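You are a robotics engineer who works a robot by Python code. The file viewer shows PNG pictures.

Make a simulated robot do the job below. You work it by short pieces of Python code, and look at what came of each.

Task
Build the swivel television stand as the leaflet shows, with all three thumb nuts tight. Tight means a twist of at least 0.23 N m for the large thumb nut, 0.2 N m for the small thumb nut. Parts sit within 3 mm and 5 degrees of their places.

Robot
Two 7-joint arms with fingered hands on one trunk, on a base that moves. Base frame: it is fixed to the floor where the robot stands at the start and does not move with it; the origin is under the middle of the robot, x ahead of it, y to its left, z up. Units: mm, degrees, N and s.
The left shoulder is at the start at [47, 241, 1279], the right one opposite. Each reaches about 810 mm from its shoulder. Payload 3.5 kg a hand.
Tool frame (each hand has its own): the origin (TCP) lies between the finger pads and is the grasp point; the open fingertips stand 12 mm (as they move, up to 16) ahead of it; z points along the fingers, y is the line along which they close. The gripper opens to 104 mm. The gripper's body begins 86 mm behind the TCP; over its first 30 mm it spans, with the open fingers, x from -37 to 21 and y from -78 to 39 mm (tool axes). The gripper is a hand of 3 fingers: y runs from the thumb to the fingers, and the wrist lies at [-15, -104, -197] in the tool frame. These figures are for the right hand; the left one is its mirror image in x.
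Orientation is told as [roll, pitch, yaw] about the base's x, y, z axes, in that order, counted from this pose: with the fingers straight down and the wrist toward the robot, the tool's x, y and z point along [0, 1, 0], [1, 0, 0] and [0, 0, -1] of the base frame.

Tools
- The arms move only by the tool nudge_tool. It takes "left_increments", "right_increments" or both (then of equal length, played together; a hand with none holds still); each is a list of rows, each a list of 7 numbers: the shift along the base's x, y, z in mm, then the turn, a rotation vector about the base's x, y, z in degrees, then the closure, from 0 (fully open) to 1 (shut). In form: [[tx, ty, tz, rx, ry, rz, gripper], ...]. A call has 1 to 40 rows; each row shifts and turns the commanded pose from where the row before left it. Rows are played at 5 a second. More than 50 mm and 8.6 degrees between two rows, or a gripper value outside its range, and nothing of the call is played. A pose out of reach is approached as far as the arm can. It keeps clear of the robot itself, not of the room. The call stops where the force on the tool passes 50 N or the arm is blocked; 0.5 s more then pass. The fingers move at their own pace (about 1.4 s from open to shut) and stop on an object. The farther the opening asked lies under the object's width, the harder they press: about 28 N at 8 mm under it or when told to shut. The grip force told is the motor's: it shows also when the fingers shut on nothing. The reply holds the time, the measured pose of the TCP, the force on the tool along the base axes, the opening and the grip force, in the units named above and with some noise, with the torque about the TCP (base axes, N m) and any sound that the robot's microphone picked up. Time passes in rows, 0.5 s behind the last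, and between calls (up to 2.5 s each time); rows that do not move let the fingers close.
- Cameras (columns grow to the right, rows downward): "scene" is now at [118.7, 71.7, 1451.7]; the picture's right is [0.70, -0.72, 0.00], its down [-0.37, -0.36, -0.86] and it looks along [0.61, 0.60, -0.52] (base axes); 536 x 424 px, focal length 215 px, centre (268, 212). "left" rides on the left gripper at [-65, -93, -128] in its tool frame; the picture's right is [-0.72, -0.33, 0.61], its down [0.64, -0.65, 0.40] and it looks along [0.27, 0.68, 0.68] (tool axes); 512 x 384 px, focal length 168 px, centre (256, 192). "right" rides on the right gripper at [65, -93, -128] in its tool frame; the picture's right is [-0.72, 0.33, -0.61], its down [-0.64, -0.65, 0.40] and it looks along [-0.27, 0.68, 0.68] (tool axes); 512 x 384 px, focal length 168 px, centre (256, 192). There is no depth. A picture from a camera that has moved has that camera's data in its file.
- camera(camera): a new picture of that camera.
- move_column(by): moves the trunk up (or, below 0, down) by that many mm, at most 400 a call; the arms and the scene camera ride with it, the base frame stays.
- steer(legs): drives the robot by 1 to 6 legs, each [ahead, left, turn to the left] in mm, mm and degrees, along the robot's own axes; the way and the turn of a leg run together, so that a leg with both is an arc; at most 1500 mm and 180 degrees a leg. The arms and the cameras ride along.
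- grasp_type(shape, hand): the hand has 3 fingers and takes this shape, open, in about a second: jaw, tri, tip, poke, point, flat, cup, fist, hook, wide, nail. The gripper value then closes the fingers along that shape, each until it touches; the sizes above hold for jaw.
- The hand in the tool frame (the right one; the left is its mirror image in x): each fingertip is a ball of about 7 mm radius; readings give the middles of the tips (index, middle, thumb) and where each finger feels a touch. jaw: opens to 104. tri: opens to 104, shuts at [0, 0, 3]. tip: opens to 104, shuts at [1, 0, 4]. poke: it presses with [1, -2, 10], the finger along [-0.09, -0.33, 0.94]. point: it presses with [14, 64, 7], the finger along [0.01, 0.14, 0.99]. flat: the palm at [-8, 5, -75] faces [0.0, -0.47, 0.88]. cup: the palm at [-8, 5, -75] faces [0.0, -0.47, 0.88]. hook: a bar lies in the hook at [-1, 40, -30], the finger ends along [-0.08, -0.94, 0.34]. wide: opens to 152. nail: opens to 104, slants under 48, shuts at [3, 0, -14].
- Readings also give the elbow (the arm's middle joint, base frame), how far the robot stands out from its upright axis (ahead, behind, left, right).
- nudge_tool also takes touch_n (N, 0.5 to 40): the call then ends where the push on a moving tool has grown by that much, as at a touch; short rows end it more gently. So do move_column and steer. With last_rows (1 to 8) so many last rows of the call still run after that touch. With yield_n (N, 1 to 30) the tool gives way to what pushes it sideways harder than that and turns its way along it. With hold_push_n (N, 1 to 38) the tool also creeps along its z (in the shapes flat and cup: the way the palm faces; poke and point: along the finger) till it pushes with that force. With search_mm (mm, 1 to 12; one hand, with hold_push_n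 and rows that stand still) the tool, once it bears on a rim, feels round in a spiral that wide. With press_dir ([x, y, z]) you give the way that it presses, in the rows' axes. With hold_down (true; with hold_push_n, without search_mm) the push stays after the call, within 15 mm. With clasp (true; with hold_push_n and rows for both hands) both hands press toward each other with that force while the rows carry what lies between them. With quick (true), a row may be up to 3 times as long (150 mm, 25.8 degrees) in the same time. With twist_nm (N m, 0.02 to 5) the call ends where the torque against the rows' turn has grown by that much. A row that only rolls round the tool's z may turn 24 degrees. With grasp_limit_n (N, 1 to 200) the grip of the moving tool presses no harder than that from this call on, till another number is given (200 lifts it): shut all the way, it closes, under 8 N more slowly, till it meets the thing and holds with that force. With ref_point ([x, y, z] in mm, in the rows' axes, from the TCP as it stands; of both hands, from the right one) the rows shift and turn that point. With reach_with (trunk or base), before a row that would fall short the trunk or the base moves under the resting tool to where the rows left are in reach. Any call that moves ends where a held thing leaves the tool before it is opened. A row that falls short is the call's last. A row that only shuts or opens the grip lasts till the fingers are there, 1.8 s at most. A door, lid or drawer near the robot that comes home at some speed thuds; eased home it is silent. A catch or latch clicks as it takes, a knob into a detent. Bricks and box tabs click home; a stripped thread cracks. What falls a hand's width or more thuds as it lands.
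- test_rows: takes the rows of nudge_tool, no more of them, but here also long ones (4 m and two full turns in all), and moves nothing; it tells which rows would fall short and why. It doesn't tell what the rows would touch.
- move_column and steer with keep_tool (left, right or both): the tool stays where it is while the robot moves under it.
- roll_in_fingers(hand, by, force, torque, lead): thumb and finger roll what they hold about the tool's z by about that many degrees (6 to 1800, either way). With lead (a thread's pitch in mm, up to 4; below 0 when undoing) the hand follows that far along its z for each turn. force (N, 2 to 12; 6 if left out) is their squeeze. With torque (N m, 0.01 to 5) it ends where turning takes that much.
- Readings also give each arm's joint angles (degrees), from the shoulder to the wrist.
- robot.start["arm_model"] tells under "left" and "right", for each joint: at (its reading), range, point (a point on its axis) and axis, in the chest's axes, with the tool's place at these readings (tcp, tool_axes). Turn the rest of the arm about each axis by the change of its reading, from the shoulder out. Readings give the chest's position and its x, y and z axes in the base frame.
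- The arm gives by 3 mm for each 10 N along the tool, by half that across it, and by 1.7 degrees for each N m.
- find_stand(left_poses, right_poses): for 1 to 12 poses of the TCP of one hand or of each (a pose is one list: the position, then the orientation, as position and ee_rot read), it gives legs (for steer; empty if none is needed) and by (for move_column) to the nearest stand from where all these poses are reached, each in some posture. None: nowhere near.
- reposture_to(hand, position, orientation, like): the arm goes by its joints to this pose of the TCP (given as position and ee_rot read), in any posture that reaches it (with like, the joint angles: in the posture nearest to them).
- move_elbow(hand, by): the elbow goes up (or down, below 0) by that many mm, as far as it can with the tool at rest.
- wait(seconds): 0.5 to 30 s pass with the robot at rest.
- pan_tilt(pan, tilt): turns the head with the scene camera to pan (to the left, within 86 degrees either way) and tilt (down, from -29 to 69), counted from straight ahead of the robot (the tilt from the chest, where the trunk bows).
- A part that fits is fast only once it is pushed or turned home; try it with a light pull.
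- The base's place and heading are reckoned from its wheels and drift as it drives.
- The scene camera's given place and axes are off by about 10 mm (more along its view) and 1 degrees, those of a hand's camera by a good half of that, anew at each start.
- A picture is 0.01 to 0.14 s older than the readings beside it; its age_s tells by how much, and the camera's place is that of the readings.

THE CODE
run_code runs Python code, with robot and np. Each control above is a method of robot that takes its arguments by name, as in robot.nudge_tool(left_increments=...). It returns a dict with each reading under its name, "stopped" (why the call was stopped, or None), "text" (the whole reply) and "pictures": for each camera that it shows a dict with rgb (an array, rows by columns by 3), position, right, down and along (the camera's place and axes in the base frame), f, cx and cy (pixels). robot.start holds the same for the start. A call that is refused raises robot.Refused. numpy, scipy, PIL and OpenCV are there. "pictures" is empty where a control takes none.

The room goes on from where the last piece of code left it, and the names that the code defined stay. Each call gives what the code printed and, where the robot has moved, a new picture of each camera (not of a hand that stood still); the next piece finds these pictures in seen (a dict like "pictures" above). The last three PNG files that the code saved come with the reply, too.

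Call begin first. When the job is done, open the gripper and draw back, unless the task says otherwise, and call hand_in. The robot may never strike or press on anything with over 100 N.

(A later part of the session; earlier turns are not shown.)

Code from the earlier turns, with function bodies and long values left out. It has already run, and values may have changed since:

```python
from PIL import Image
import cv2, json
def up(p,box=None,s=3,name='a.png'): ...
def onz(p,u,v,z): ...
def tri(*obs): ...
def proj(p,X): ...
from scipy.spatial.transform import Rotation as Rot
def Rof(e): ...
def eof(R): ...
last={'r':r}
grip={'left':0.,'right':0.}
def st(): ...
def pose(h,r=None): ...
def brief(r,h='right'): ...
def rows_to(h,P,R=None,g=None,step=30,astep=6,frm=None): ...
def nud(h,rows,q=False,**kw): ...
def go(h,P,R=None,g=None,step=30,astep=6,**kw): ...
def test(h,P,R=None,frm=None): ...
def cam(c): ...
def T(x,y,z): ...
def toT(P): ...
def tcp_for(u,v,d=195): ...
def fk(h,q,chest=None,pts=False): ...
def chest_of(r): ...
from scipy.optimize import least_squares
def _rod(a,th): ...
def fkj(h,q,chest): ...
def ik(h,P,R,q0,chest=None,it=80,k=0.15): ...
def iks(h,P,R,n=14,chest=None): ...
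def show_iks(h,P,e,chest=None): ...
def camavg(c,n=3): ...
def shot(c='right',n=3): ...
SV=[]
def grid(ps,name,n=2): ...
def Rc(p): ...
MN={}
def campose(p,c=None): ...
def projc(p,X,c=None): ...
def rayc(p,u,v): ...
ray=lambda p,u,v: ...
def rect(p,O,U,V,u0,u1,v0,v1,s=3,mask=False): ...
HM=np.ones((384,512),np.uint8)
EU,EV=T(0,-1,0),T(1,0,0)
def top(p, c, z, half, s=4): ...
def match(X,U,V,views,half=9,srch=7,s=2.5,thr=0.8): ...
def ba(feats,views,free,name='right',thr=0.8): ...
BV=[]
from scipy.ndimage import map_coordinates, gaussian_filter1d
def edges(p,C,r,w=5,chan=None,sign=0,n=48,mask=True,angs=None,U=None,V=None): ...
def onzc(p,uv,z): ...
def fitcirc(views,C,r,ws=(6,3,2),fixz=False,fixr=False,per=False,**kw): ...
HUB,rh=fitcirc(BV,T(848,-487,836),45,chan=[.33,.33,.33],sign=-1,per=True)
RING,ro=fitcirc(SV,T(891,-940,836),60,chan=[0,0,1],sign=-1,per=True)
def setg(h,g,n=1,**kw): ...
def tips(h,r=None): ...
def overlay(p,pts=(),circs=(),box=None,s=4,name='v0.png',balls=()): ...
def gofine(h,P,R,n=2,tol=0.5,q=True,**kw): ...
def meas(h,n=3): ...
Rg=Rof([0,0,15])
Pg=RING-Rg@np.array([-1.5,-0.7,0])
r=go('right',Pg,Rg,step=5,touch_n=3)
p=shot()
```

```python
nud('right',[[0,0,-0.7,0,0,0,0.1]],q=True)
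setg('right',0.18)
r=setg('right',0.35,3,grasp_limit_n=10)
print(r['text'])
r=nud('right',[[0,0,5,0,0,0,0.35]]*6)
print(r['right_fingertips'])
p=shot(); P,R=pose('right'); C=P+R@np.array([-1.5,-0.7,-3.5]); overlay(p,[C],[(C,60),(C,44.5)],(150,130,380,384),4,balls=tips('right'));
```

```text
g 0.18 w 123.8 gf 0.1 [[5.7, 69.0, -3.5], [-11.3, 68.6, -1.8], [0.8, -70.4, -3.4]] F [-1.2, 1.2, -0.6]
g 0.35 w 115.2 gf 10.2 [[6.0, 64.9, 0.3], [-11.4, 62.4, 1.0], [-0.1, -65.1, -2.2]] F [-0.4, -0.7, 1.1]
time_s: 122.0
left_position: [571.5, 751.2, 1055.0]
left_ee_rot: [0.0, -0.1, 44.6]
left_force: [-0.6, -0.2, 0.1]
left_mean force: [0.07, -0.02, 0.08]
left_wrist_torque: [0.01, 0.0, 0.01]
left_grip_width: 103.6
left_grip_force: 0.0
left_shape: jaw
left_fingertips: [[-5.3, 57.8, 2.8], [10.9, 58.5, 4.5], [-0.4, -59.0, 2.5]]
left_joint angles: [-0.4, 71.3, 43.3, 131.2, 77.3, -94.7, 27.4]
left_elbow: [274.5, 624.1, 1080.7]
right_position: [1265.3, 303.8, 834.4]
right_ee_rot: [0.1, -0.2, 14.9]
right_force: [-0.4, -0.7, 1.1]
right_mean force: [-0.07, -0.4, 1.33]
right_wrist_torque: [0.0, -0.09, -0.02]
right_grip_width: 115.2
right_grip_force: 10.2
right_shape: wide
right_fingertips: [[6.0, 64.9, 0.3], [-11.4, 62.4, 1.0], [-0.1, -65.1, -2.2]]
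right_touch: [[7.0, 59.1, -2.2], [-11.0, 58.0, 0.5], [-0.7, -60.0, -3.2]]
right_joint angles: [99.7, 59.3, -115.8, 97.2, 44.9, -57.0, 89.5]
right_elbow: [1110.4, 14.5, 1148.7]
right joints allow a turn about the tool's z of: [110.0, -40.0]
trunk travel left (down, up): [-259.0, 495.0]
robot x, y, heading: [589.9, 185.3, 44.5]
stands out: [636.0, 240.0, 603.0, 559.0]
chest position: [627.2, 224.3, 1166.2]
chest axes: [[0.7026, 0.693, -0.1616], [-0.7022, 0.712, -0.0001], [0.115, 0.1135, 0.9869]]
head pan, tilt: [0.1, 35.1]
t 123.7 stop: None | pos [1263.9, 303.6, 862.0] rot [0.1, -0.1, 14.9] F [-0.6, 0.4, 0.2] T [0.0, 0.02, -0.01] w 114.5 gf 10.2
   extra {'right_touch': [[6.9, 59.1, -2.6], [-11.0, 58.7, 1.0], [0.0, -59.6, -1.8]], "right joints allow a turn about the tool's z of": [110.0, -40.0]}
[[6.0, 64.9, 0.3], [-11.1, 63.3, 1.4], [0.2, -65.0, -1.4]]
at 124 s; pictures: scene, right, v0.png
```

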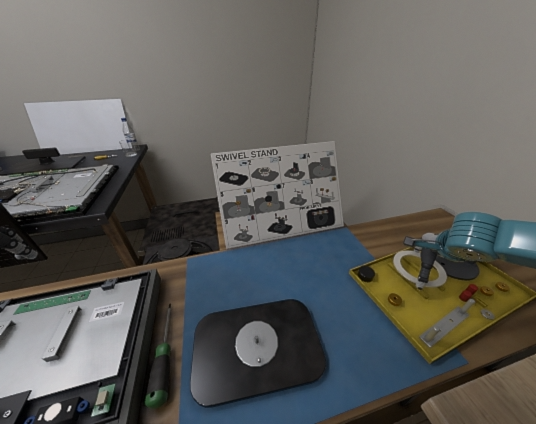

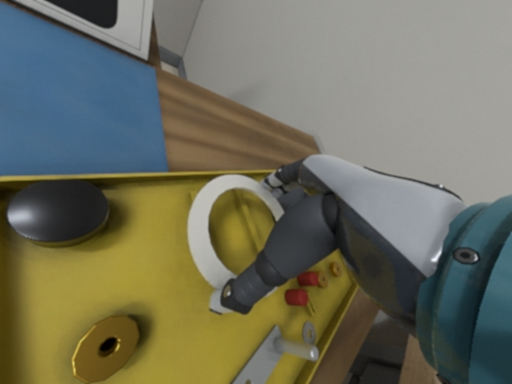

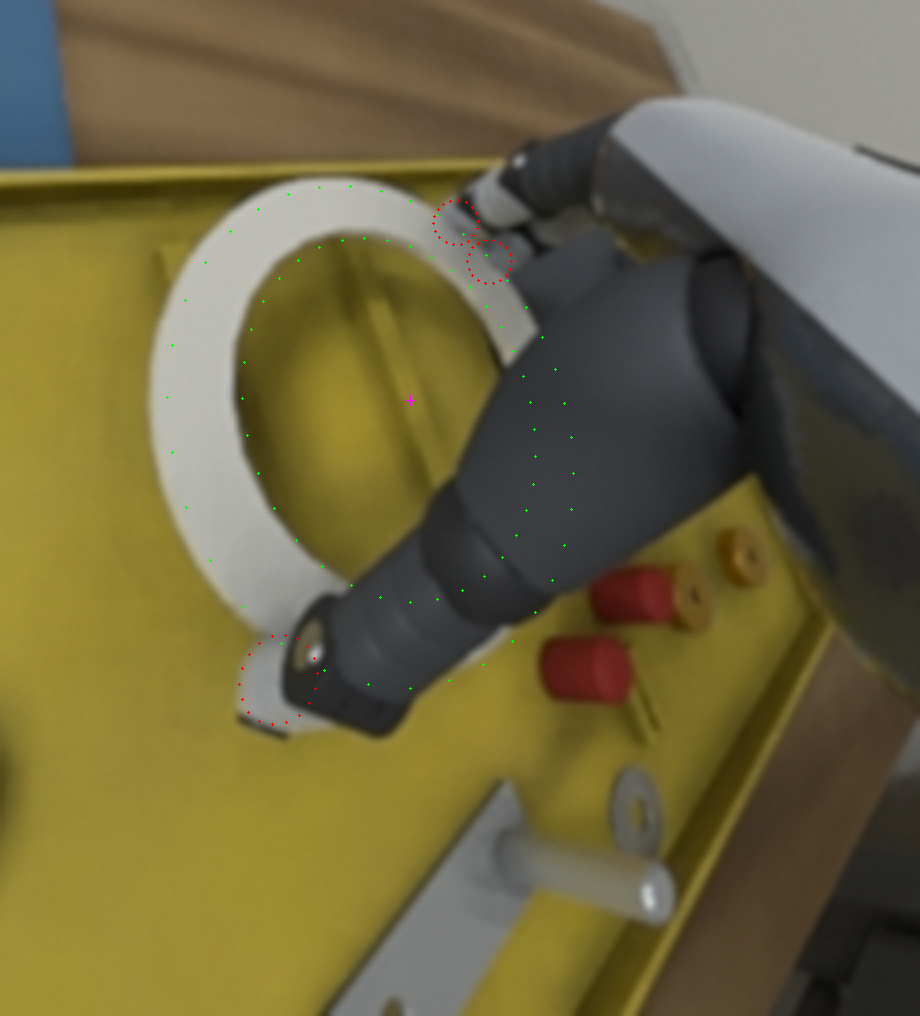

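```python
r=go('right',T(895,-930,930),[0,0,15],step=15,q=True)
r=go('right',HUB+[0,0,80],[0,0,70],step=20,astep=4,q=True)
r=go('right',HUB+[0,0,35],[0,0,70],step=10)
print(r['right_joint angles'])
ms=[];ps=[];cs=[]
for i in range(8):
    r=nud('right',[[0,0,0,0,0,0,grip['right']]],q=True); P,R=pose('right'); p=r['pictures']['right']
    ms.append(np.r_[R.T@(p['position']-P),Rot.from_matrix(R.T@Rc(p)).as_rotvec(degrees=True)]); ps.append(np.r_[P,r['right_ee_rot']]); cs.append(p['position'])
print(np.mean(ms,0),np.std(ms,0)); print(np.std(ps,0),np.std(cs,0))
```

```text
t 125.0 stop: stopped in row 5 (right hand): the held thing left the tool; the commanded pose is now the measured one | pos [1256.4, 307.6, 900.7] rot [0.1, -0.1, 14.9] F [1.1, -0.5, 0.2] T [0.02, 0.01, 0.0] w 97.5 gf 6.7
   extra {"right joints allow a turn about the tool's z of": [120.0, -130.0], 'stopped in row 5 (right hand)': 'the held thing left the tool; the commanded pose is now the measured one'}
t 131.6 stop: None | pos [844.7, 489.2, 876.4] rot [0.3, 0.1, 70.2] F [-0.5, -0.2, -0.1] T [0.01, -0.02, -0.02] w 94.7 gf 0.0
   extra {"right joints allow a turn about the tool's z of": [100.0, -50.0]}
[100.1, 13.6, -108.2, 123.1, 41.8, -74.7, 95.7]
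Traceback (most recent call last):
  File "code26", line 8, in <module>
    r=nud('right',[[0,0,0,0,0,0,grip['right']]],q=True); P,R=pose('right'); p=r['pictures']['right']
                                                                              ~~~~~~~~~~~~~^^^^^^^^^
KeyError: 'right'
at 132 s; pictures: scene, right
```

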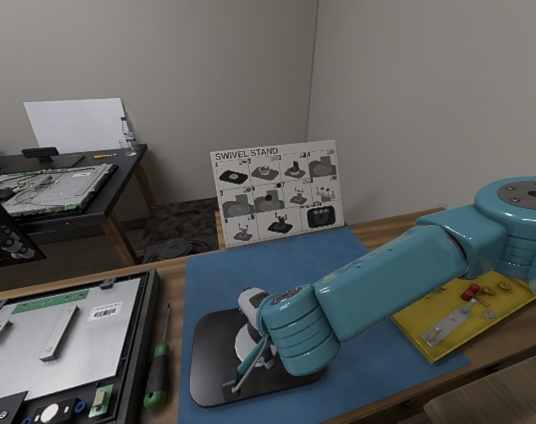

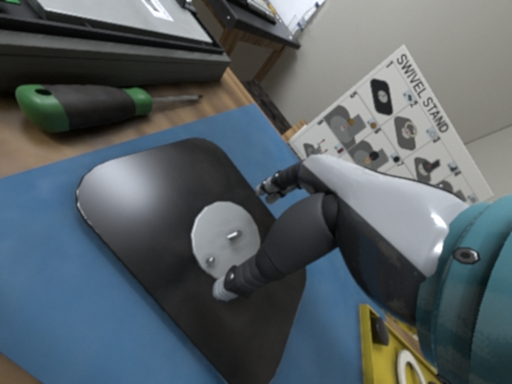

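```python
class Stop(Exception): pass
def nud(h,rows,q=False,ok=False,**kw):
    for i in range(0,len(rows),40):
        r=robot.nudge_tool(**{h+'_increments':rows[i:i+40]},**kw); last['r']=r
        if r['stopped']: break
    grip[h]=rows[-1][6]
    if not q or r['stopped']: brief(r,h)
    if r['stopped'] and not ok: raise Stop(r['stopped'])
    return r
def brief(r,h='right'):
    print('t',r['time_s'],'stop:',r['stopped'],'| T',toT(r[h+'_position']).round(1),'rot',r[h+'_ee_rot'],'F',r[h+'_force'],'Tq',r[h+'_wrist_torque'],'w',r[h+'_grip_width'],'gf',r[h+'_grip_force'])
    ks=set(robot.start.keys())
    ex={k:v for k,v in r.items() if k not in ks and 'joints allow' not in k and not k.startswith('stopped') and not(k.startswith('left') and h=='right') and not (k.startswith('right') and h=='left')}
    if ex: print('   extra',ex)
go('right',T(870,-600,960),[0,0,60],q=True)
go('right',T(930,-950,970),[0,0,45],q=True)
RV=[shot()]
go('right',T(900,-1000,970),[0,0,70],q=True); RV.append(shot())
go('right',T(880,-900,960),[0,0,20],q=True); RV.append(shot())
grid(RV,'v0.png'); grid([top(p,(890,-950),837,130,2) for p in RV],'v1.png',3)
```

```text
at 140 s; pictures: scene, right, v0.png, v1.png
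```

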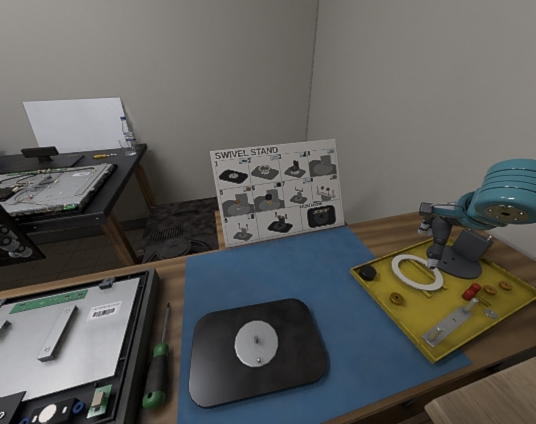

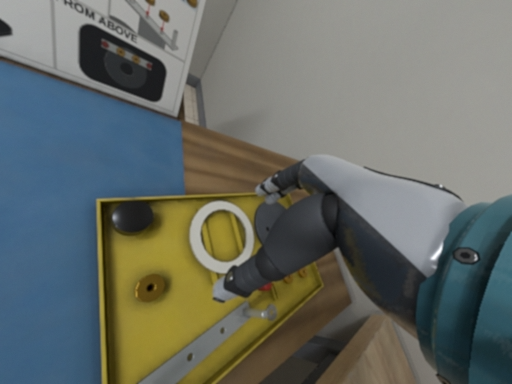

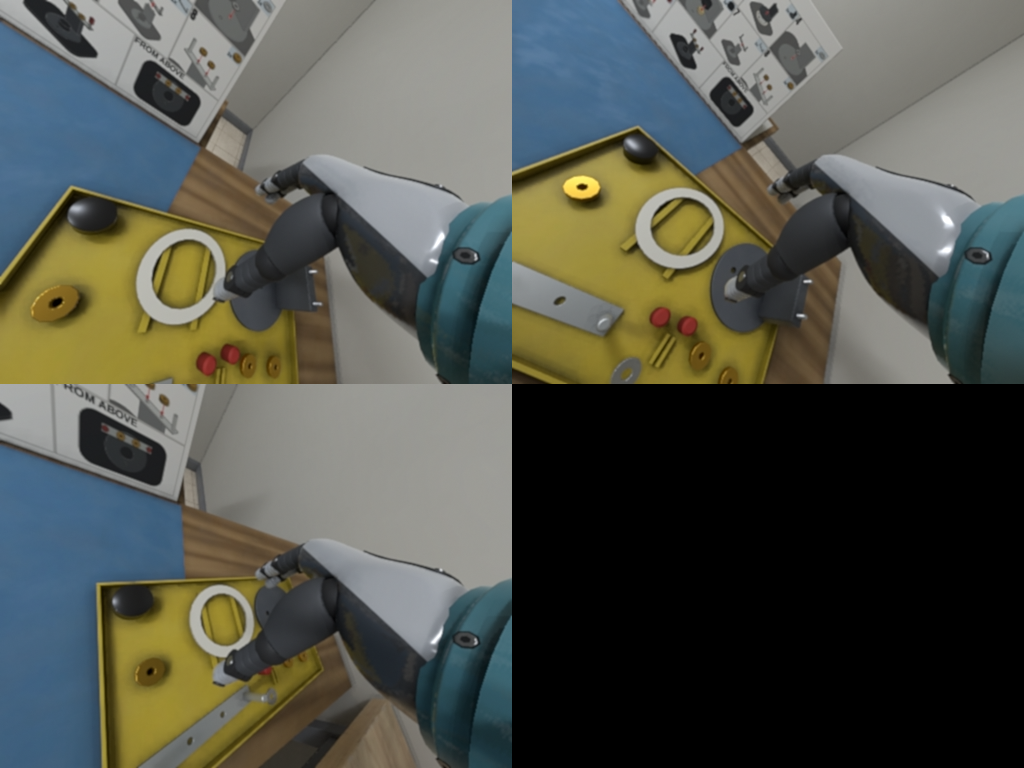

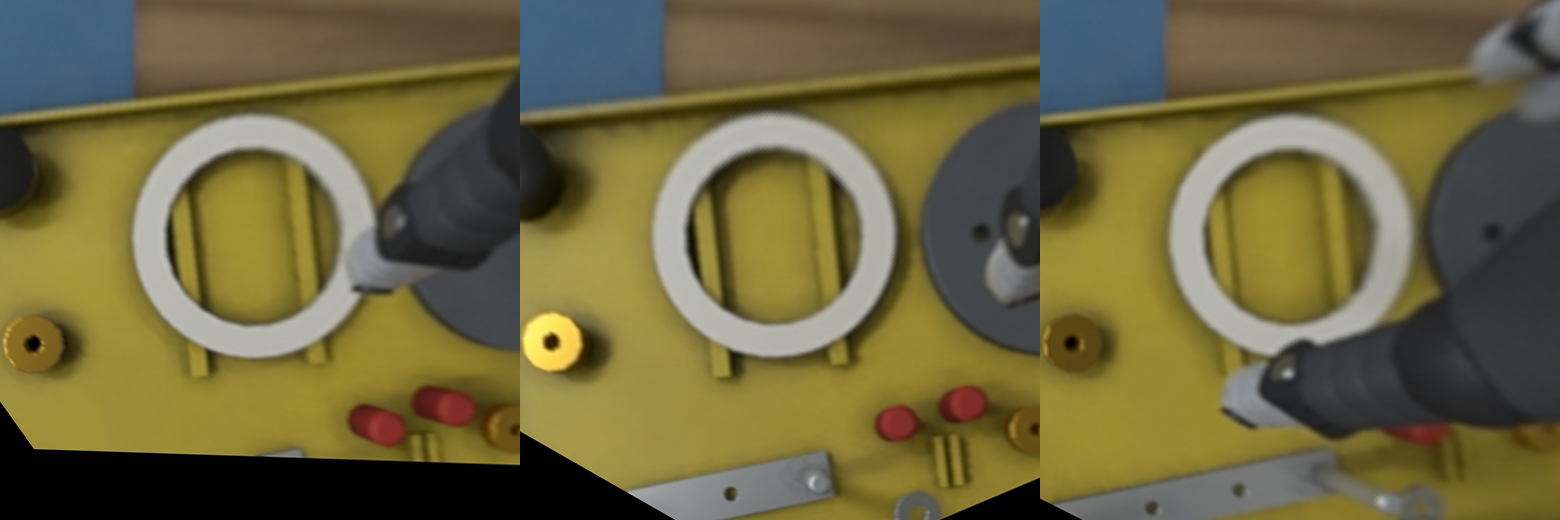

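```python
HMJ=HM.copy(); cv2.fillPoly(HMJ,[np.array([(205,280),(240,255),(280,205),(340,190),(340,260),(290,285),(225,312)])],0)
RING,ro=fitcirc(RV,T(902,-952,837),60,chan=[0,0,1],sign=-1,mask=HMJ,per=True)
Rg=Rof([0,0,15]); Pg=RING-Rg@np.array([-1.5,-0.7,0]); Pg[2]=832
setg('right',0.1,grasp_limit_n=200)
gofine('right',Pg+[0,0,60],Rg,n=0)
gofine('right',Pg+[0,0,15],Rg,q=False)
r=go('right',Pg+[0,0,1],Rg,step=5,touch_n=3)
setg('right',0.17)
r=nud('right',[[0,0,-1,0,0,0,0.17]]*10,touch_n=2,ok=True)
print(toT(tips('right'))); print(r['text'])
p=shot(); overlay(p,[RING],[(RING,60),(RING,44.5)],(150,130,380,384),4,balls=tips('right'));
```

```text
circle [ 902.24 -946.8   836.61] r 60.77 n 114 views 3 mad 0.24
     [ 902.04 -946.99] 60.73 42
     [ 902.66 -946.86] 60.8 48
     [ 901.95 -945.95] 60.69 24
g 0.1 w 135.6 gf 0.1 [[5.6, 74.9, -7.3], [-10.4, 74.2, -5.7], [-0.1, -75.4, -7.7]] F [-0.7, 0.1, 0.2]
t 145.8 stop: None | T [ 903.8 -944.6  845.2] rot [0.1, -0.1, 14.9] F [0.3, 0.7, -0.4] Tq [-0.03, -0.02, 0.0] w 135.7 gf 0.0
t 146.8 stop: None | T [ 903.6 -947.8  833.7] rot [0.0, -0.1, 14.9] F [0.9, 0.3, -0.2] Tq [0.0, 0.02, 0.04] w 135.7 gf 0.1
g 0.17 w 125.8 gf 0.0 [[5.6, 70.5, -3.5], [-11.7, 69.4, -2.4], [0.6, -70.0, -6.1]] F [-0.3, 0.4, 0.1]
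t 150.2 stop: stopped in row 8 (right hand): the force on the tool changed by as much as was asked; the commanded pose now lies on the row's line, as far along as the tool got | T [ 905.1 -947.6  829.2] rot [0.0, -0.2, 14.9] F [-0.1, 0.0, -0.3] Tq [0.01, -0.02, -0.01] w 126.1 gf 0.1
   extra {'right_touch': [None, [-7.3, 74.1, 4.3], None]}
[[  957.66  -991.62   832.94]
 [  947.74 -1004.89   833.25]
 [  855.01  -897.25   833.35]]
time_s: 150.2
left_position: [571.5, 751.2, 1054.9]
left_ee_rot: [0.0, -0.1, 44.6]
left_force: [0.4, -0.3, -0.2]
left_wrist_torque: [0.01, -0.01, -0.04]
left_grip_width: 103.6
left_grip_force: 0.0
left_shape: jaw
left_fingertips: [[-5.3, 57.8, 2.8], [10.9, 58.5, 4.5], [-0.4, -59.0, 2.5]]
left_joint angles: [0.3, 72.3, 44.6, 131.1, 78.7, -95.5, 27.8]
left_elbow: [274.5, 625.7, 1076.5]
right_position: [1273.2, 310.0, 829.2]
right_ee_rot: [0.0, -0.2, 14.9]
right_force: [-0.1, 0.0, -0.3]
right_wrist_torque: [0.01, -0.02, -0.01]
right_grip_width: 126.1
right_grip_force: 0.1
right_shape: wide
right_fingertips: [[6.2, 68.3, -3.5], [-10.2, 70.7, -3.8], [0.1, -71.0, -4.4]]
right_touch: [-, [-7.3, 74.1, 4.3], -]
right_joint angles: [99.1, 58.8, -113.7, 95.5, 45.8, -57.2, 87.5]
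right_elbow: [1110.2, 22.2, 1142.3]
right joints allow a turn about the tool's z of: [100.0, -40.0]
trunk travel left (down, up): [-252.0, 502.0]
robot x, y, heading: [589.9, 185.3, 44.5]
stands out: [651.0, 240.0, 604.0, 556.0]
chest position: [629.7, 226.8, 1157.7]
chest axes: [[0.7016, 0.6921, -0.1694], [-0.7022, 0.7119, 0.0], [0.1206, 0.119, 0.9855]]
head pan, tilt: [0.1, 35.1]
stopped in row 8 (right hand): the force on the tool changed by as much as was asked; the commanded pose now lies on the row's line, as far along as the tool got
at 150 s; pictures: scene, right, v0.png
```

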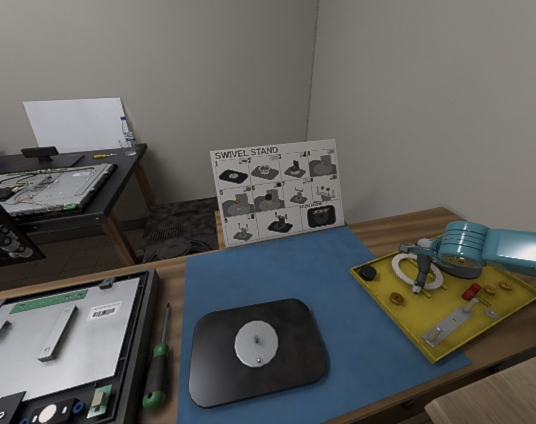

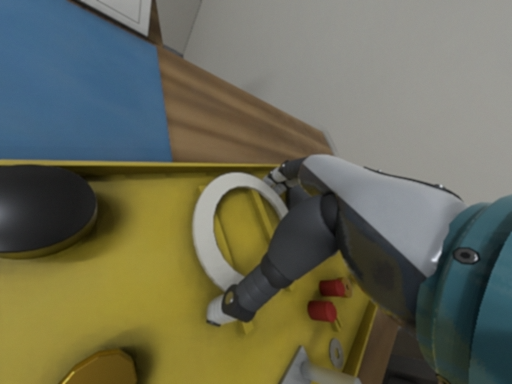

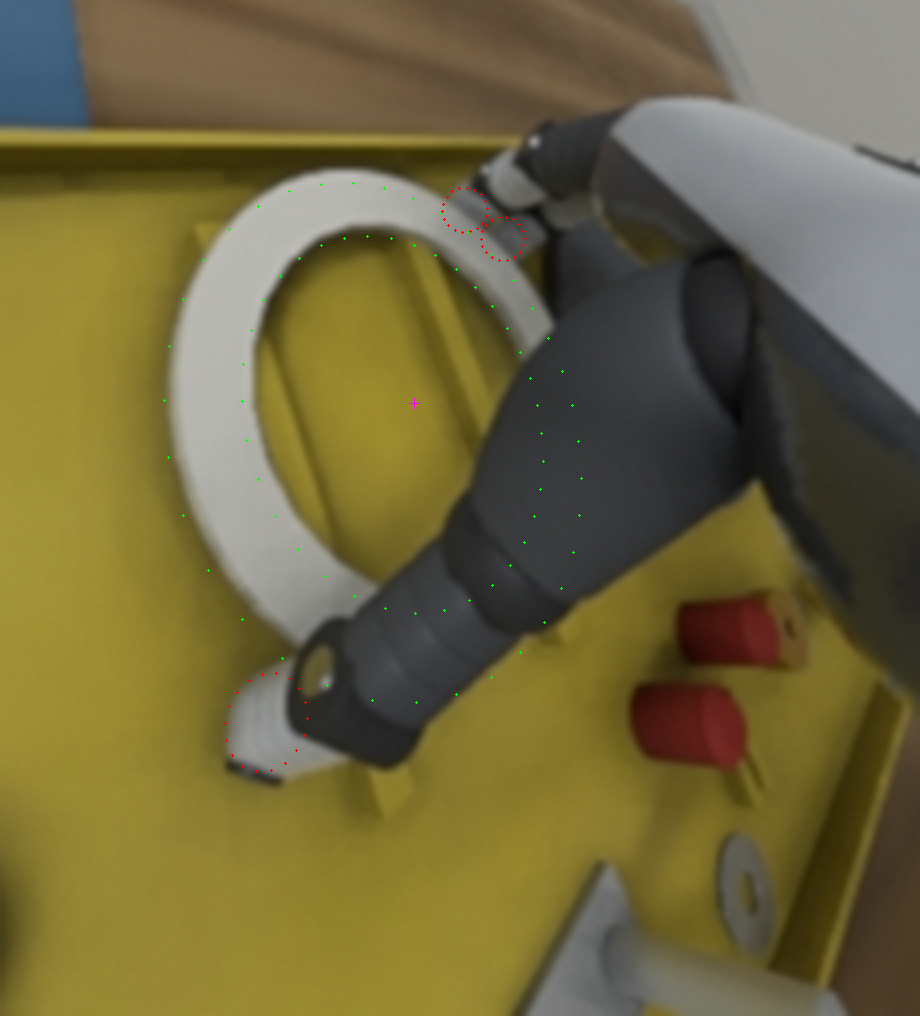

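```python
r=nud('right',[[0,0,2.5,0,0,0,0.17]])
a=[];b=[];f=[]
for i in range(10):
    r=st(); a.append(np.r_[toT(r['right_position']),r['right_ee_rot']]); p=cam('right'); b.append(toT(p['position'])); f.append(np.ravel(r['right_fingertips']))
print(np.array(a)); print(np.std(a,0),np.std(b,0)); print(np.mean(f,0),np.std(f,0))
P=T(*np.mean(a,0)[:3]); R=Rof(np.mean(a,0)[3:]); print(R.T@(T(*np.mean(b,0))-P), Rot.from_matrix(R.T@Rc(p)).as_rotvec(degrees=True),Rot.from_matrix(MN['right'][1]).as_rotvec(degrees=True))
p=shot(); overlay(p,[RING],[(RING,60.6),(RING,44)],(150,130,380,384),4,balls=tips('right'));
```

```text
t 150.6 stop: None | T [ 904.1 -947.7  832.3] rot [0.0, -0.1, 14.9] F [0.8, -0.2, 0.3] Tq [-0.03, -0.04, -0.06] w 126.1 gf 0.2
[[ 904.18 -947.68  832.3     0.     -0.1    14.9 ]
 [ 904.21 -947.54  832.3     0.     -0.1    14.9 ]
 [ 904.21 -947.54  832.3     0.     -0.1    14.9 ]
 [ 904.13 -947.59  832.3     0.     -0.1    14.9 ]
 [ 904.13 -947.59  832.3     0.     -0.1    14.9 ]
 [ 904.13 -947.59  832.3     0.     -0.1    14.9 ]
 [ 904.13 -947.59  832.3     0.     -0.1    14.9 ]
 [ 904.13 -947.59  832.3     0.     -0.1    14.9 ]
 [ 904.13 -947.59  832.3     0.     -0.1    14.9 ]
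 [ 904.13 -947.59  832.3     0.     -0.1    14.9 ]]
[0.04 0.04 0.   0.   0.   0.  ] [0.04 0.04 0.03]
[  6.2  68.3  -3.5 -10.2  70.7  -3.8   0.1 -71.   -4.4] [0. 0. 0. 0. 0. 0. 0. 0. 0.]
[  64.87  -91.71 -129.47] [-38.74  47.93 134.3 ] [-39.02  47.94 134.21]
at 156 s; pictures: scene, right, v0.png
```

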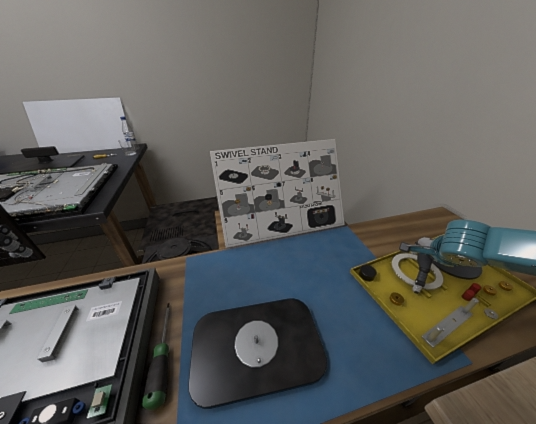

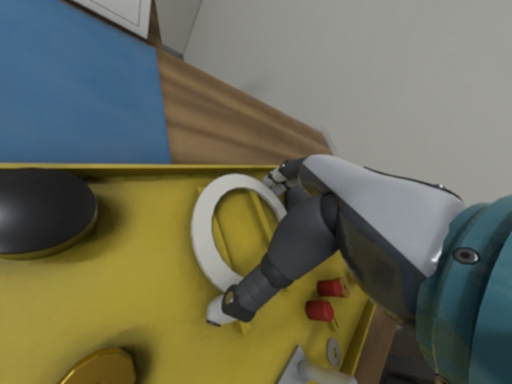

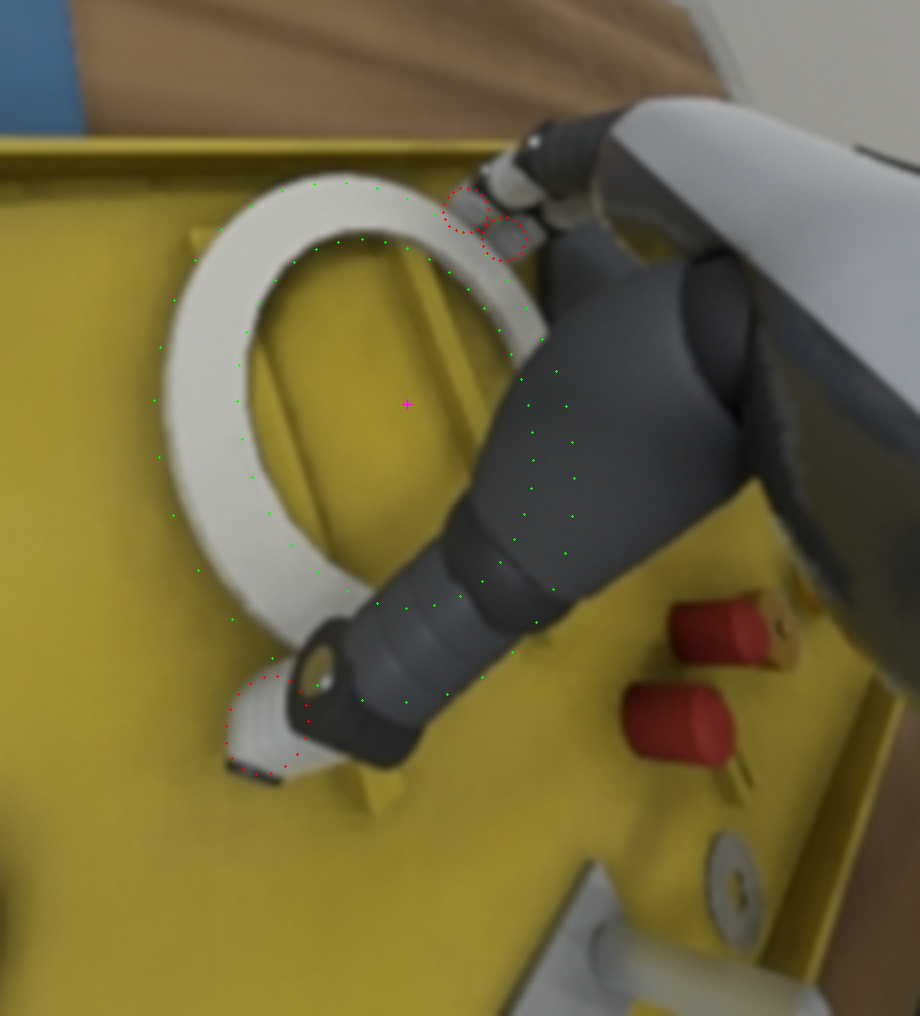

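```python
class Trk:
    def __init__(s,h): s.h=h; s.reset(last['r'])
    def reset(s,r):
        s.P,s.R=pose(s.h,r); s.n=1
    def upd(s,rows,r,plain=True):
        if r['stopped'] or not plain: return s.reset(r)
        mv=0
        for w in rows:
            s.P=s.P+np.array(w[:3]); s.R=Rot.from_rotvec(w[3:6],degrees=True).as_matrix()@s.R; mv+=np.abs(w[:6]).sum()
        P,R=pose(s.h,r); s.err=P-s.P
        if mv==0: return
        if np.linalg.norm(s.err)>4.5: print('  tracker off by',s.err); 
        if mv>150: s.n=min(s.n,2)
        s.n=min(s.n+1,6); k=1/s.n
        s.P=s.P+k*s.err; s.R=Rot.from_rotvec(k*Rot.from_matrix(R@s.R.T).as_rotvec()).as_matrix()@s.R
TK={h:Trk(h) for h in('left','right')}
def cur(h='right'): return TK[h].P.copy(),TK[h].R.copy()
def nud(h,rows,q=False,ok=False,**kw):
    plain=not any(k in kw for k in('hold_push_n','yield_n','search_mm','ref_point'))
    for i in range(0,len(rows),40):
        r=robot.nudge_tool(**{h+'_increments':rows[i:i+40]},**kw); last['r']=r; TK[h].upd(rows[i:i+40],r,plain)
        if r['stopped']: break
    grip[h]=rows[-1][6]
    if not q or r['stopped']: brief(r,h)
    if r['stopped'] and not ok: raise Stop(r['stopped'])
    return r
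def go(h,P,R=None,g=None,step=30,astep=6,**kw):
    return nud(h,rows_to(h,P,R,g,step,astep,frm=cur(h)),**kw)
def mv(d,h='right',step=5,**kw):
    d=np.array(d,float); n=int(max(1,np.ceil(np.linalg.norm(d)/step)))
    return nud(h,[[*map(float,d/n),0,0,0,float(grip[h])]]*n,**kw)
P,R=cur(); go('right',P,[0,1.0,15])
r=setg('right',0.32,4,grasp_limit_n=4); print(r.get('right_touch'))
HV=[shot(n=1)]
r=mv([0,0,6],step=2)
for i in range(5):
    HV.append(shot(n=1)); r=robot.wait(seconds=2); last['r']=r; print(r['time_s'],r['right_grip_width'],r['right_grip_force'],r['right_fingertips'],r.get('right_touch'))
grid([cv2.resize(p['rgb'][160:330,170:340],None,fx=3,fy=3,interpolation=cv2.INTER_CUBIC) for p in HV],'v0.png',3)
```

```text
t 156.2 stop: None | T [ 904.9 -946.7  832.5] rot [0.0, 1.0, 15.4] F [0.8, 0.4, 0.1] Tq [0.03, 0.0, 0.03] w 126.1 gf 0.0
g 0.32 w 115.3 gf 3.5 [[5.7, 64.8, -1.6], [-11.1, 65.0, 1.5], [-0.2, -65.4, -0.8]] F [0.3, 0.4, 1.8]
[[6.5, 58.9, -2.8], [-9.4, 65.0, 7.1], [-1.2, -58.9, -3.1]]
t 158.4 stop: None | T [ 904.7 -947.8  836.8] rot [0.0, 1.1, 15.4] F [0.0, -0.4, -0.1] Tq [0.0, -0.01, 0.01] w 114.9 gf 3.9
   extra {'right_touch': [[4.9, 58.5, -2.9], [-9.7, 57.9, 1.1], [-1.2, -59.9, -2.6]]}
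160.4 114.9 4.0 [[6.2, 64.2, 0.2], [-11.2, 64.1, 0.5], [-0.2, -65.4, -2.2]] [[5.1, 59.0, -2.6], [-9.8, 58.0, 0.4], [-1.4, -58.8, -3.1]]
162.4 115.8 4.1 [[5.3, 64.1, -1.8], [-11.2, 64.1, 0.5], [0.2, -65.5, -1.0]] [[5.4, 58.1, -3.1], [-9.6, 57.5, 1.0], [-1.1, -58.3, -2.9]]
164.4 115.8 4.0 [[5.3, 64.1, -1.8], [-11.2, 64.1, 0.5], [0.2, -65.5, -1.0]] [[6.0, 58.3, -2.4], [-9.8, 57.8, 0.9], [0.2, -58.9, -3.8]]
166.4 115.8 3.5 [[5.3, 64.1, -1.8], [-11.2, 64.1, 0.5], [0.2, -65.5, -1.0]] [[5.9, 59.3, -3.8], [-10.3, 57.9, 0.9], [-1.3, -59.3, -2.6]]
168.4 115.0 4.0 [[5.3, 64.1, -1.8], [-11.2, 64.1, 0.5], [0.1, -65.3, -1.6]] [[4.2, 59.4, -3.7], [-9.9, 59.0, 0.5], [-0.4, -59.0, -3.0]]
at 168 s; pictures: scene, right, v0.png
```

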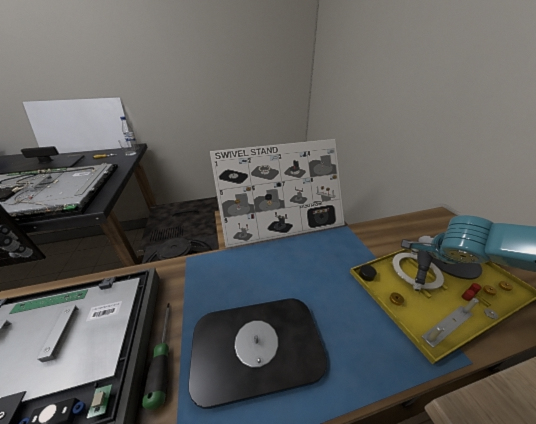

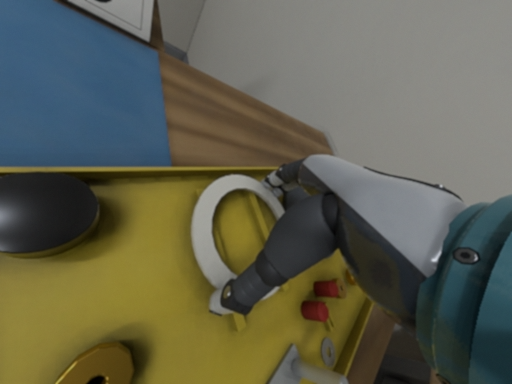

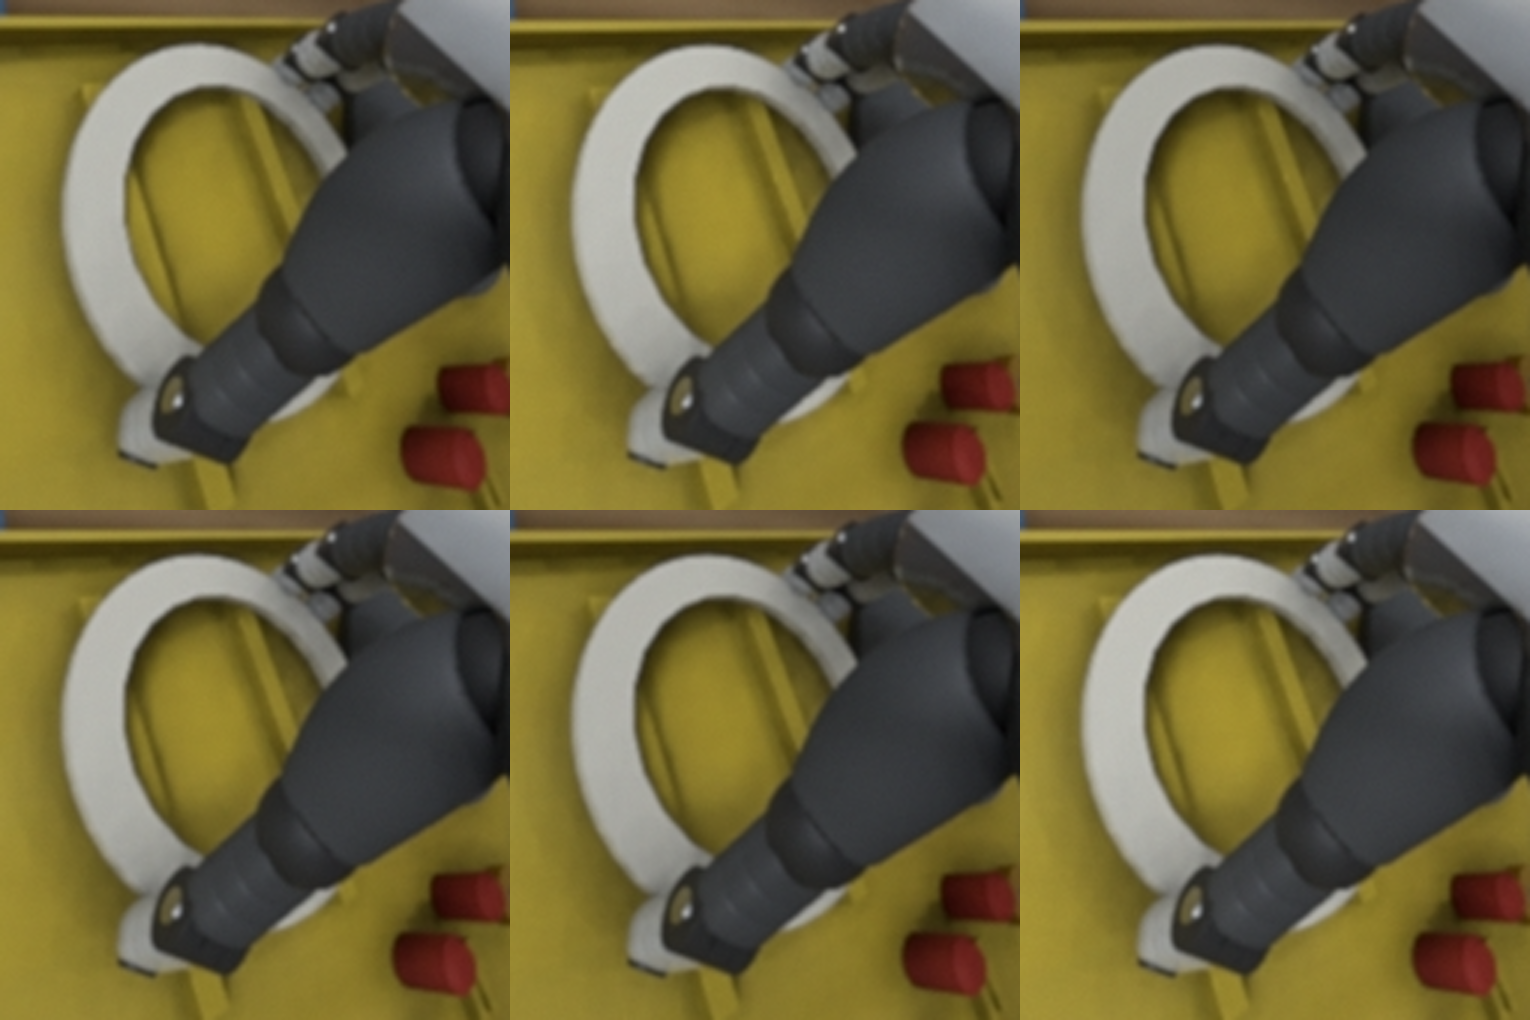

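```python
P,R=cur()
go('right',[P[0],P[1],865],[0,1,15],step=4)
print(last['r']['right_touch'])
go('right',T(880,-700,865),[0,1,45],step=12,astep=2)
print(last['r']['right_touch'])
go('right',T(855,-560,880),[0,1,65],step=12,astep=2)
go('right',HUB*[1,1,0]+[0,0,880],[0,1,70],step=8,astep=2)
p=shot(); P,R=cur(); C=P+R@np.array([-1.5,-0.7,-3]); overlay(p,[C,HUB],[(C,60.6),(C,44),(HUB,43.5)],(150,130,380,384),4);
```

```text
t 170.1 stop: None | T [ 904.9 -947.5  864.7] rot [-0.1, 0.9, 14.9] F [0.0, 0.0, 0.8] Tq [-0.03, -0.02, -0.02] w 112.9 gf 3.8
   extra {'right_touch': [[4.8, 59.0, -2.1], [-10.8, 58.1, 2.0], [-0.9, -58.5, -3.0]]}
[[4.8, 59.0, -2.1], [-10.8, 58.1, 2.0], [-0.9, -58.5, -3.0]]
t 174.8 stop: None | T [ 880.  -699.   864.4] rot [0.1, 0.8, 45.1] F [0.9, 0.0, -1.0] Tq [0.02, 0.0, 0.04] w 112.9 gf 4.1
   extra {'right_touch': [[4.9, 58.9, -2.2], [-10.0, 58.2, 2.4], [-0.6, -59.4, -2.9]]}
[[4.9, 58.9, -2.2], [-10.0, 58.2, 2.4], [-0.6, -59.4, -2.9]]
t 177.7 stop: None | T [ 854.4 -559.8  880.7] rot [-0.1, 1.4, 64.9] F [-1.3, 0.5, 0.1] Tq [-0.01, -0.01, 0.01] w 112.5 gf 3.7
   extra {'right_touch': [[4.7, 58.6, -1.8], [-9.4, 59.5, 1.4], [-1.2, -59.3, -1.9]]}
t 180.1 stop: None | T [ 846.5 -486.4  880.5] rot [0.1, 1.3, 69.6] F [-0.2, -0.7, -0.1] Tq [-0.01, -0.02, -0.02] w 112.4 gf 4.0
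   extra {'right_touch': [[5.0, 59.4, -1.8], [-10.2, 58.2, 1.8], [-1.1, -58.8, -1.7]]}
at 180 s; pictures: scene, right, v0.png
```

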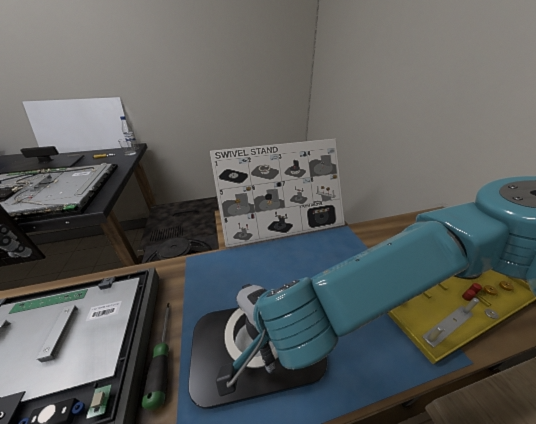

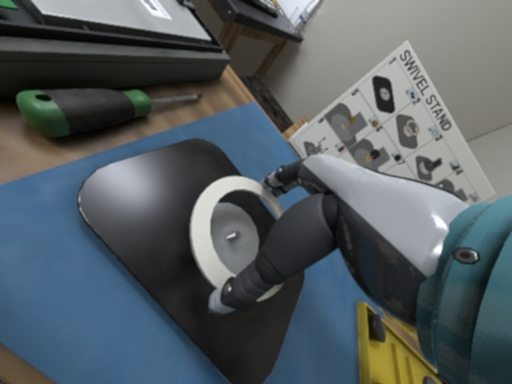

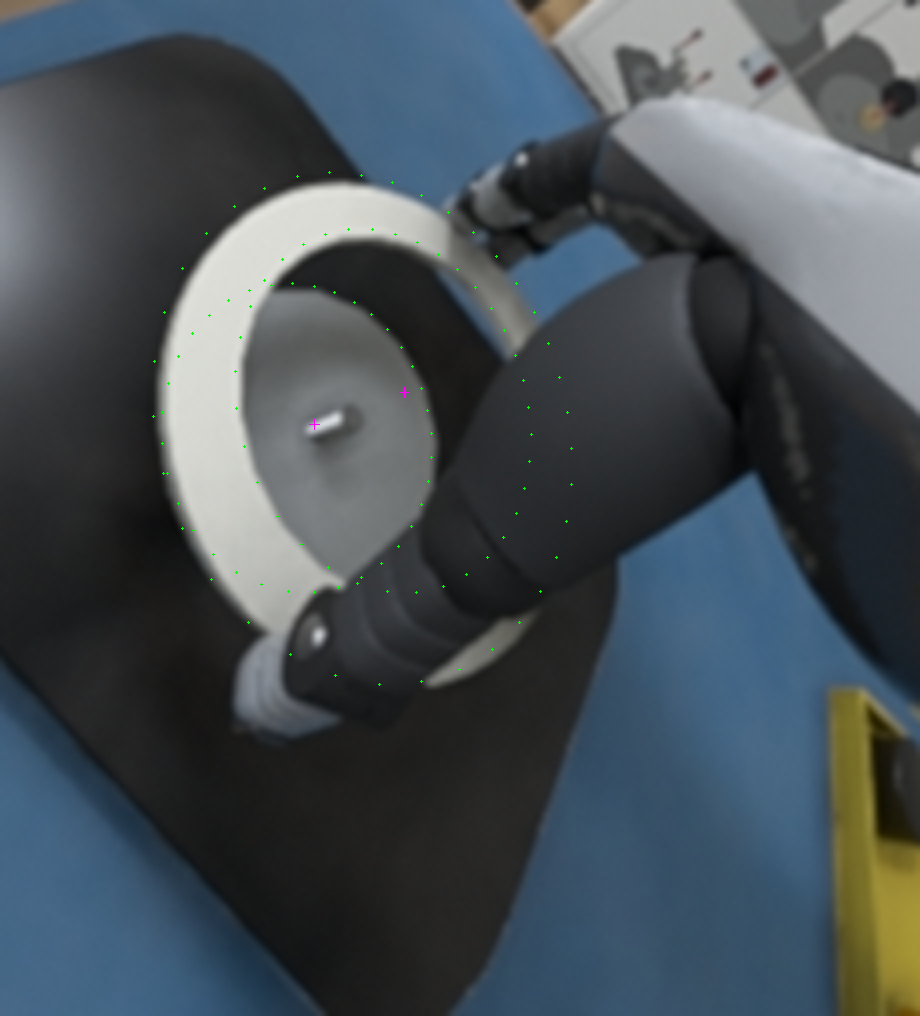

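```python
def fit3d(p,C,circles,mask,ws=(4,2.5,1.5),prior=None):
    # circles: list of (r,dz,chan,sign,angs)
    x=np.r_[C,0,0].astype(float)
    def fr(x):
        R=Rot.from_rotvec([x[3],x[4],0],degrees=True).as_matrix(); return x[:3],R@EU,R@EV,R[:,2]
    o,Rm,c=campose(p)
    for w in ws:
        C_,U,V,N=fr(x)
        E=[(rr,dz,np.array(edges(p,C_+N*dz,rr,w,ch,sg,72,mask,an,U,V))) for rr,dz,ch,sg,an in circles]
        def res(y):
            C_,U,V,N=fr(y); out=[]
            for rr,dz,e in E:
                if not len(e): continue
                d=np.c_[(e-[p['cx'],p['cy']])/p['f'],np.ones(len(e))]@Rm.T; Cc=C_+N*dz
                Q=o+d*(((Cc-o)@N)/(d@N))[:,None]; out.append(np.linalg.norm(Q-Cc,axis=1)-rr)
            if prior is not None: out.append(prior(y))
            return np.concatenate(out)
        s=least_squares(res,x,loss='soft_l1',f_scale=0.4); x=s.x
    print('fit3d',toT(x[:3]),'tilt(T)',toT([x[3],x[4],0])[:2],'n',len(s.fun),'mad',np.median(np.abs(s.fun)).round(2))
    return x
HMW=np.ones_like(HM); cv2.fillPoly(HMW,[np.array([(205,290),(232,272),(255,250),(262,225),(275,215),(260,185),(300,150),(512,190),(512,384),(400,384),(300,275),(240,322),(205,320)])],0)
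x=fit3d(p,C,[(60.7,0,[.33]*3,-1,None),(43.95,0,[.33]*3,1,None)],HMW)
print(toT(P), R.T@(x[:3]-P))
h1,_=fitcirc([p],HUB,43.5,ws=(3,2),fixz=True,fixr=True,chan=[.33]*3,sign=-1,mask=HMW,angs=np.arange(-10,130,5))
```

```text
fit3d [ 847.58 -491.81  879.33] tilt(T) [-1.45 -1.02] n 67 mad 0.12
[ 845.76 -487.54  880.13] [-4.53  1.07  0.78]
circle [ 845.05 -490.3   840.23] r 43.50 n 16 views 1 mad 0.19
at 180 s; pictures: none, as the robot has not moved
```

```python
mv(T(-1.5,0.8,-28),step=7)
r=mv([0,0,-14],step=1.5,touch_n=1.5,ok=True)
p=shot(n=2); P,R=cur(); overlay(p,[HUB],[(HUB,43.5)],(150,130,380,384),4);
```

```text
t 181.3 stop: None | T [ 844.  -487.   851.6] rot [0.1, 1.3, 69.6] F [0.7, 0.2, 0.2] Tq [-0.01, -0.01, 0.03] w 112.5 gf 3.5
   extra {'right_touch': [[5.0, 58.7, -2.2], [-10.3, 57.9, 2.3], [-1.6, -59.6, -1.6]]}
t 183.2 stop: stopped in row 7 (right hand): the force on the tool changed by as much as was asked; the commanded pose now lies on the row's line, as far along as the tool got | T [ 844.4 -487.6  846. ] rot [0.1, 1.1, 69.6] F [0.2, -0.6, 0.9] Tq [0.05, -0.04, 0.03] w 113.2 gf 4.0
   extra {'right_touch': [[4.9, 58.9, -2.5], [-9.7, 61.7, 5.0], [-1.3, -58.9, -1.8]]}
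at 183 s; pictures: scene, right, v0.png
```

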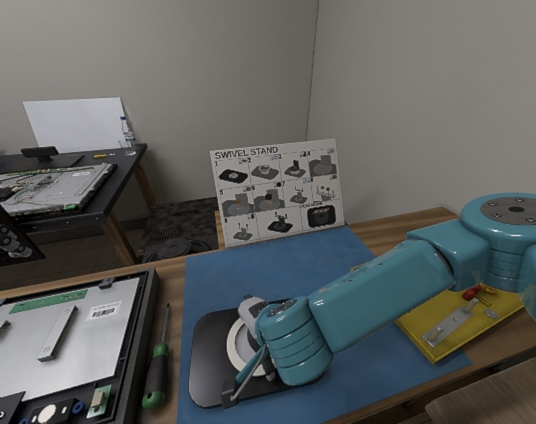

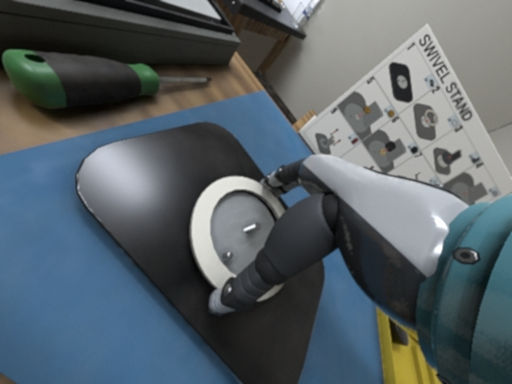

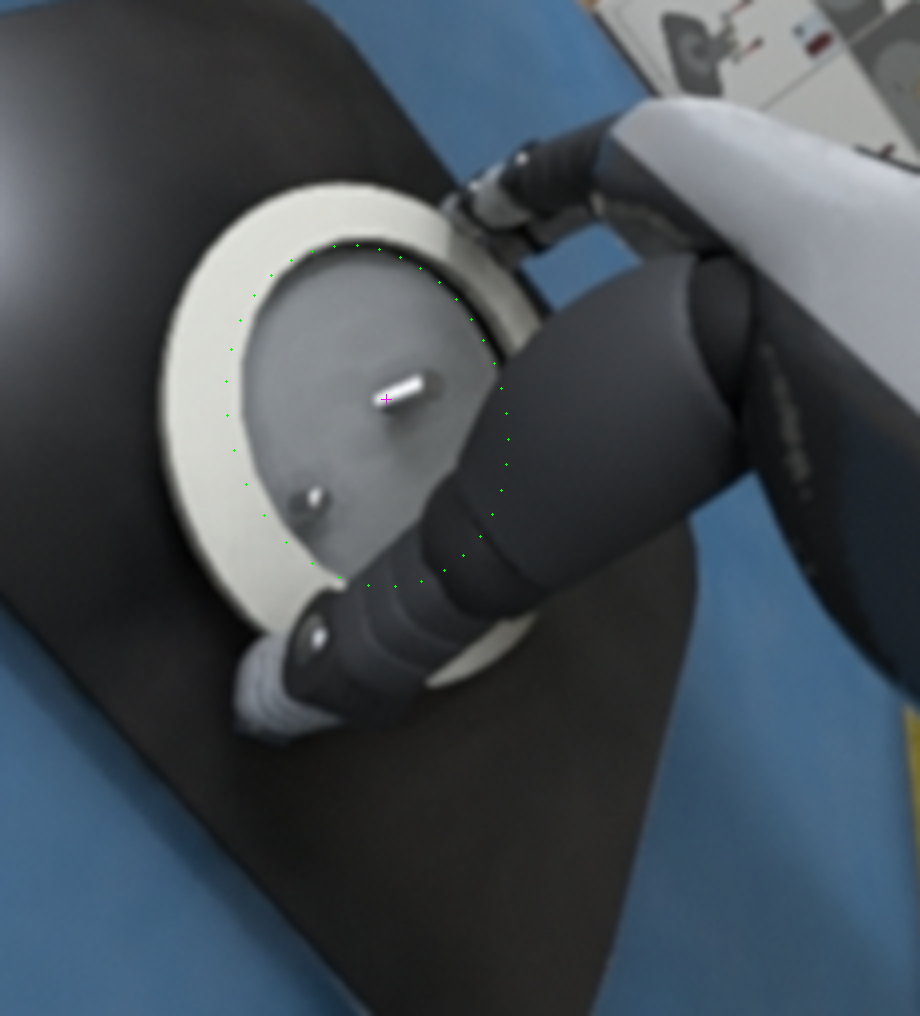

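```python
x=fit3d(p,P+[0,0,1],[(60.7,0,[.33]*3,-1,None),(43.95,0,[.33]*3,1,None)],HMW)
for z in (845,847): fitcirc([p],np.r_[x[:2],z],60.7,ws=(3,2),fixz=True,fixr=True,chan=[.33]*3,sign=-1,mask=HMW)
h1,_=fitcirc([p],HUB,43.5,ws=(2.5,2),fixz=True,fixr=True,chan=[.33]*3,sign=-1,mask=HMW,angs=np.arange(20,150,5))
print(toT(onzc(p,(245.8,230.5),840.2)))
Image.fromarray(top(p,toT(HUB),840.2,70,7)).save('v0.png')
```

```text
fit3d [ 846.89 -489.76  844.86] tilt(T) [-0.2  -1.88] n 69 mad 0.1
circle [ 846.84 -489.5   845.  ] r 60.70 n 21 views 1 mad 0.18
circle [ 845.61 -489.79  847.  ] r 60.70 n 20 views 1 mad 0.11
circle [ 845.78 -489.94  840.23] r 43.50 n 16 views 1 mad 0.13
[[ 844.29 -487.56  840.2 ]]
at 183 s; pictures: v0.png
```

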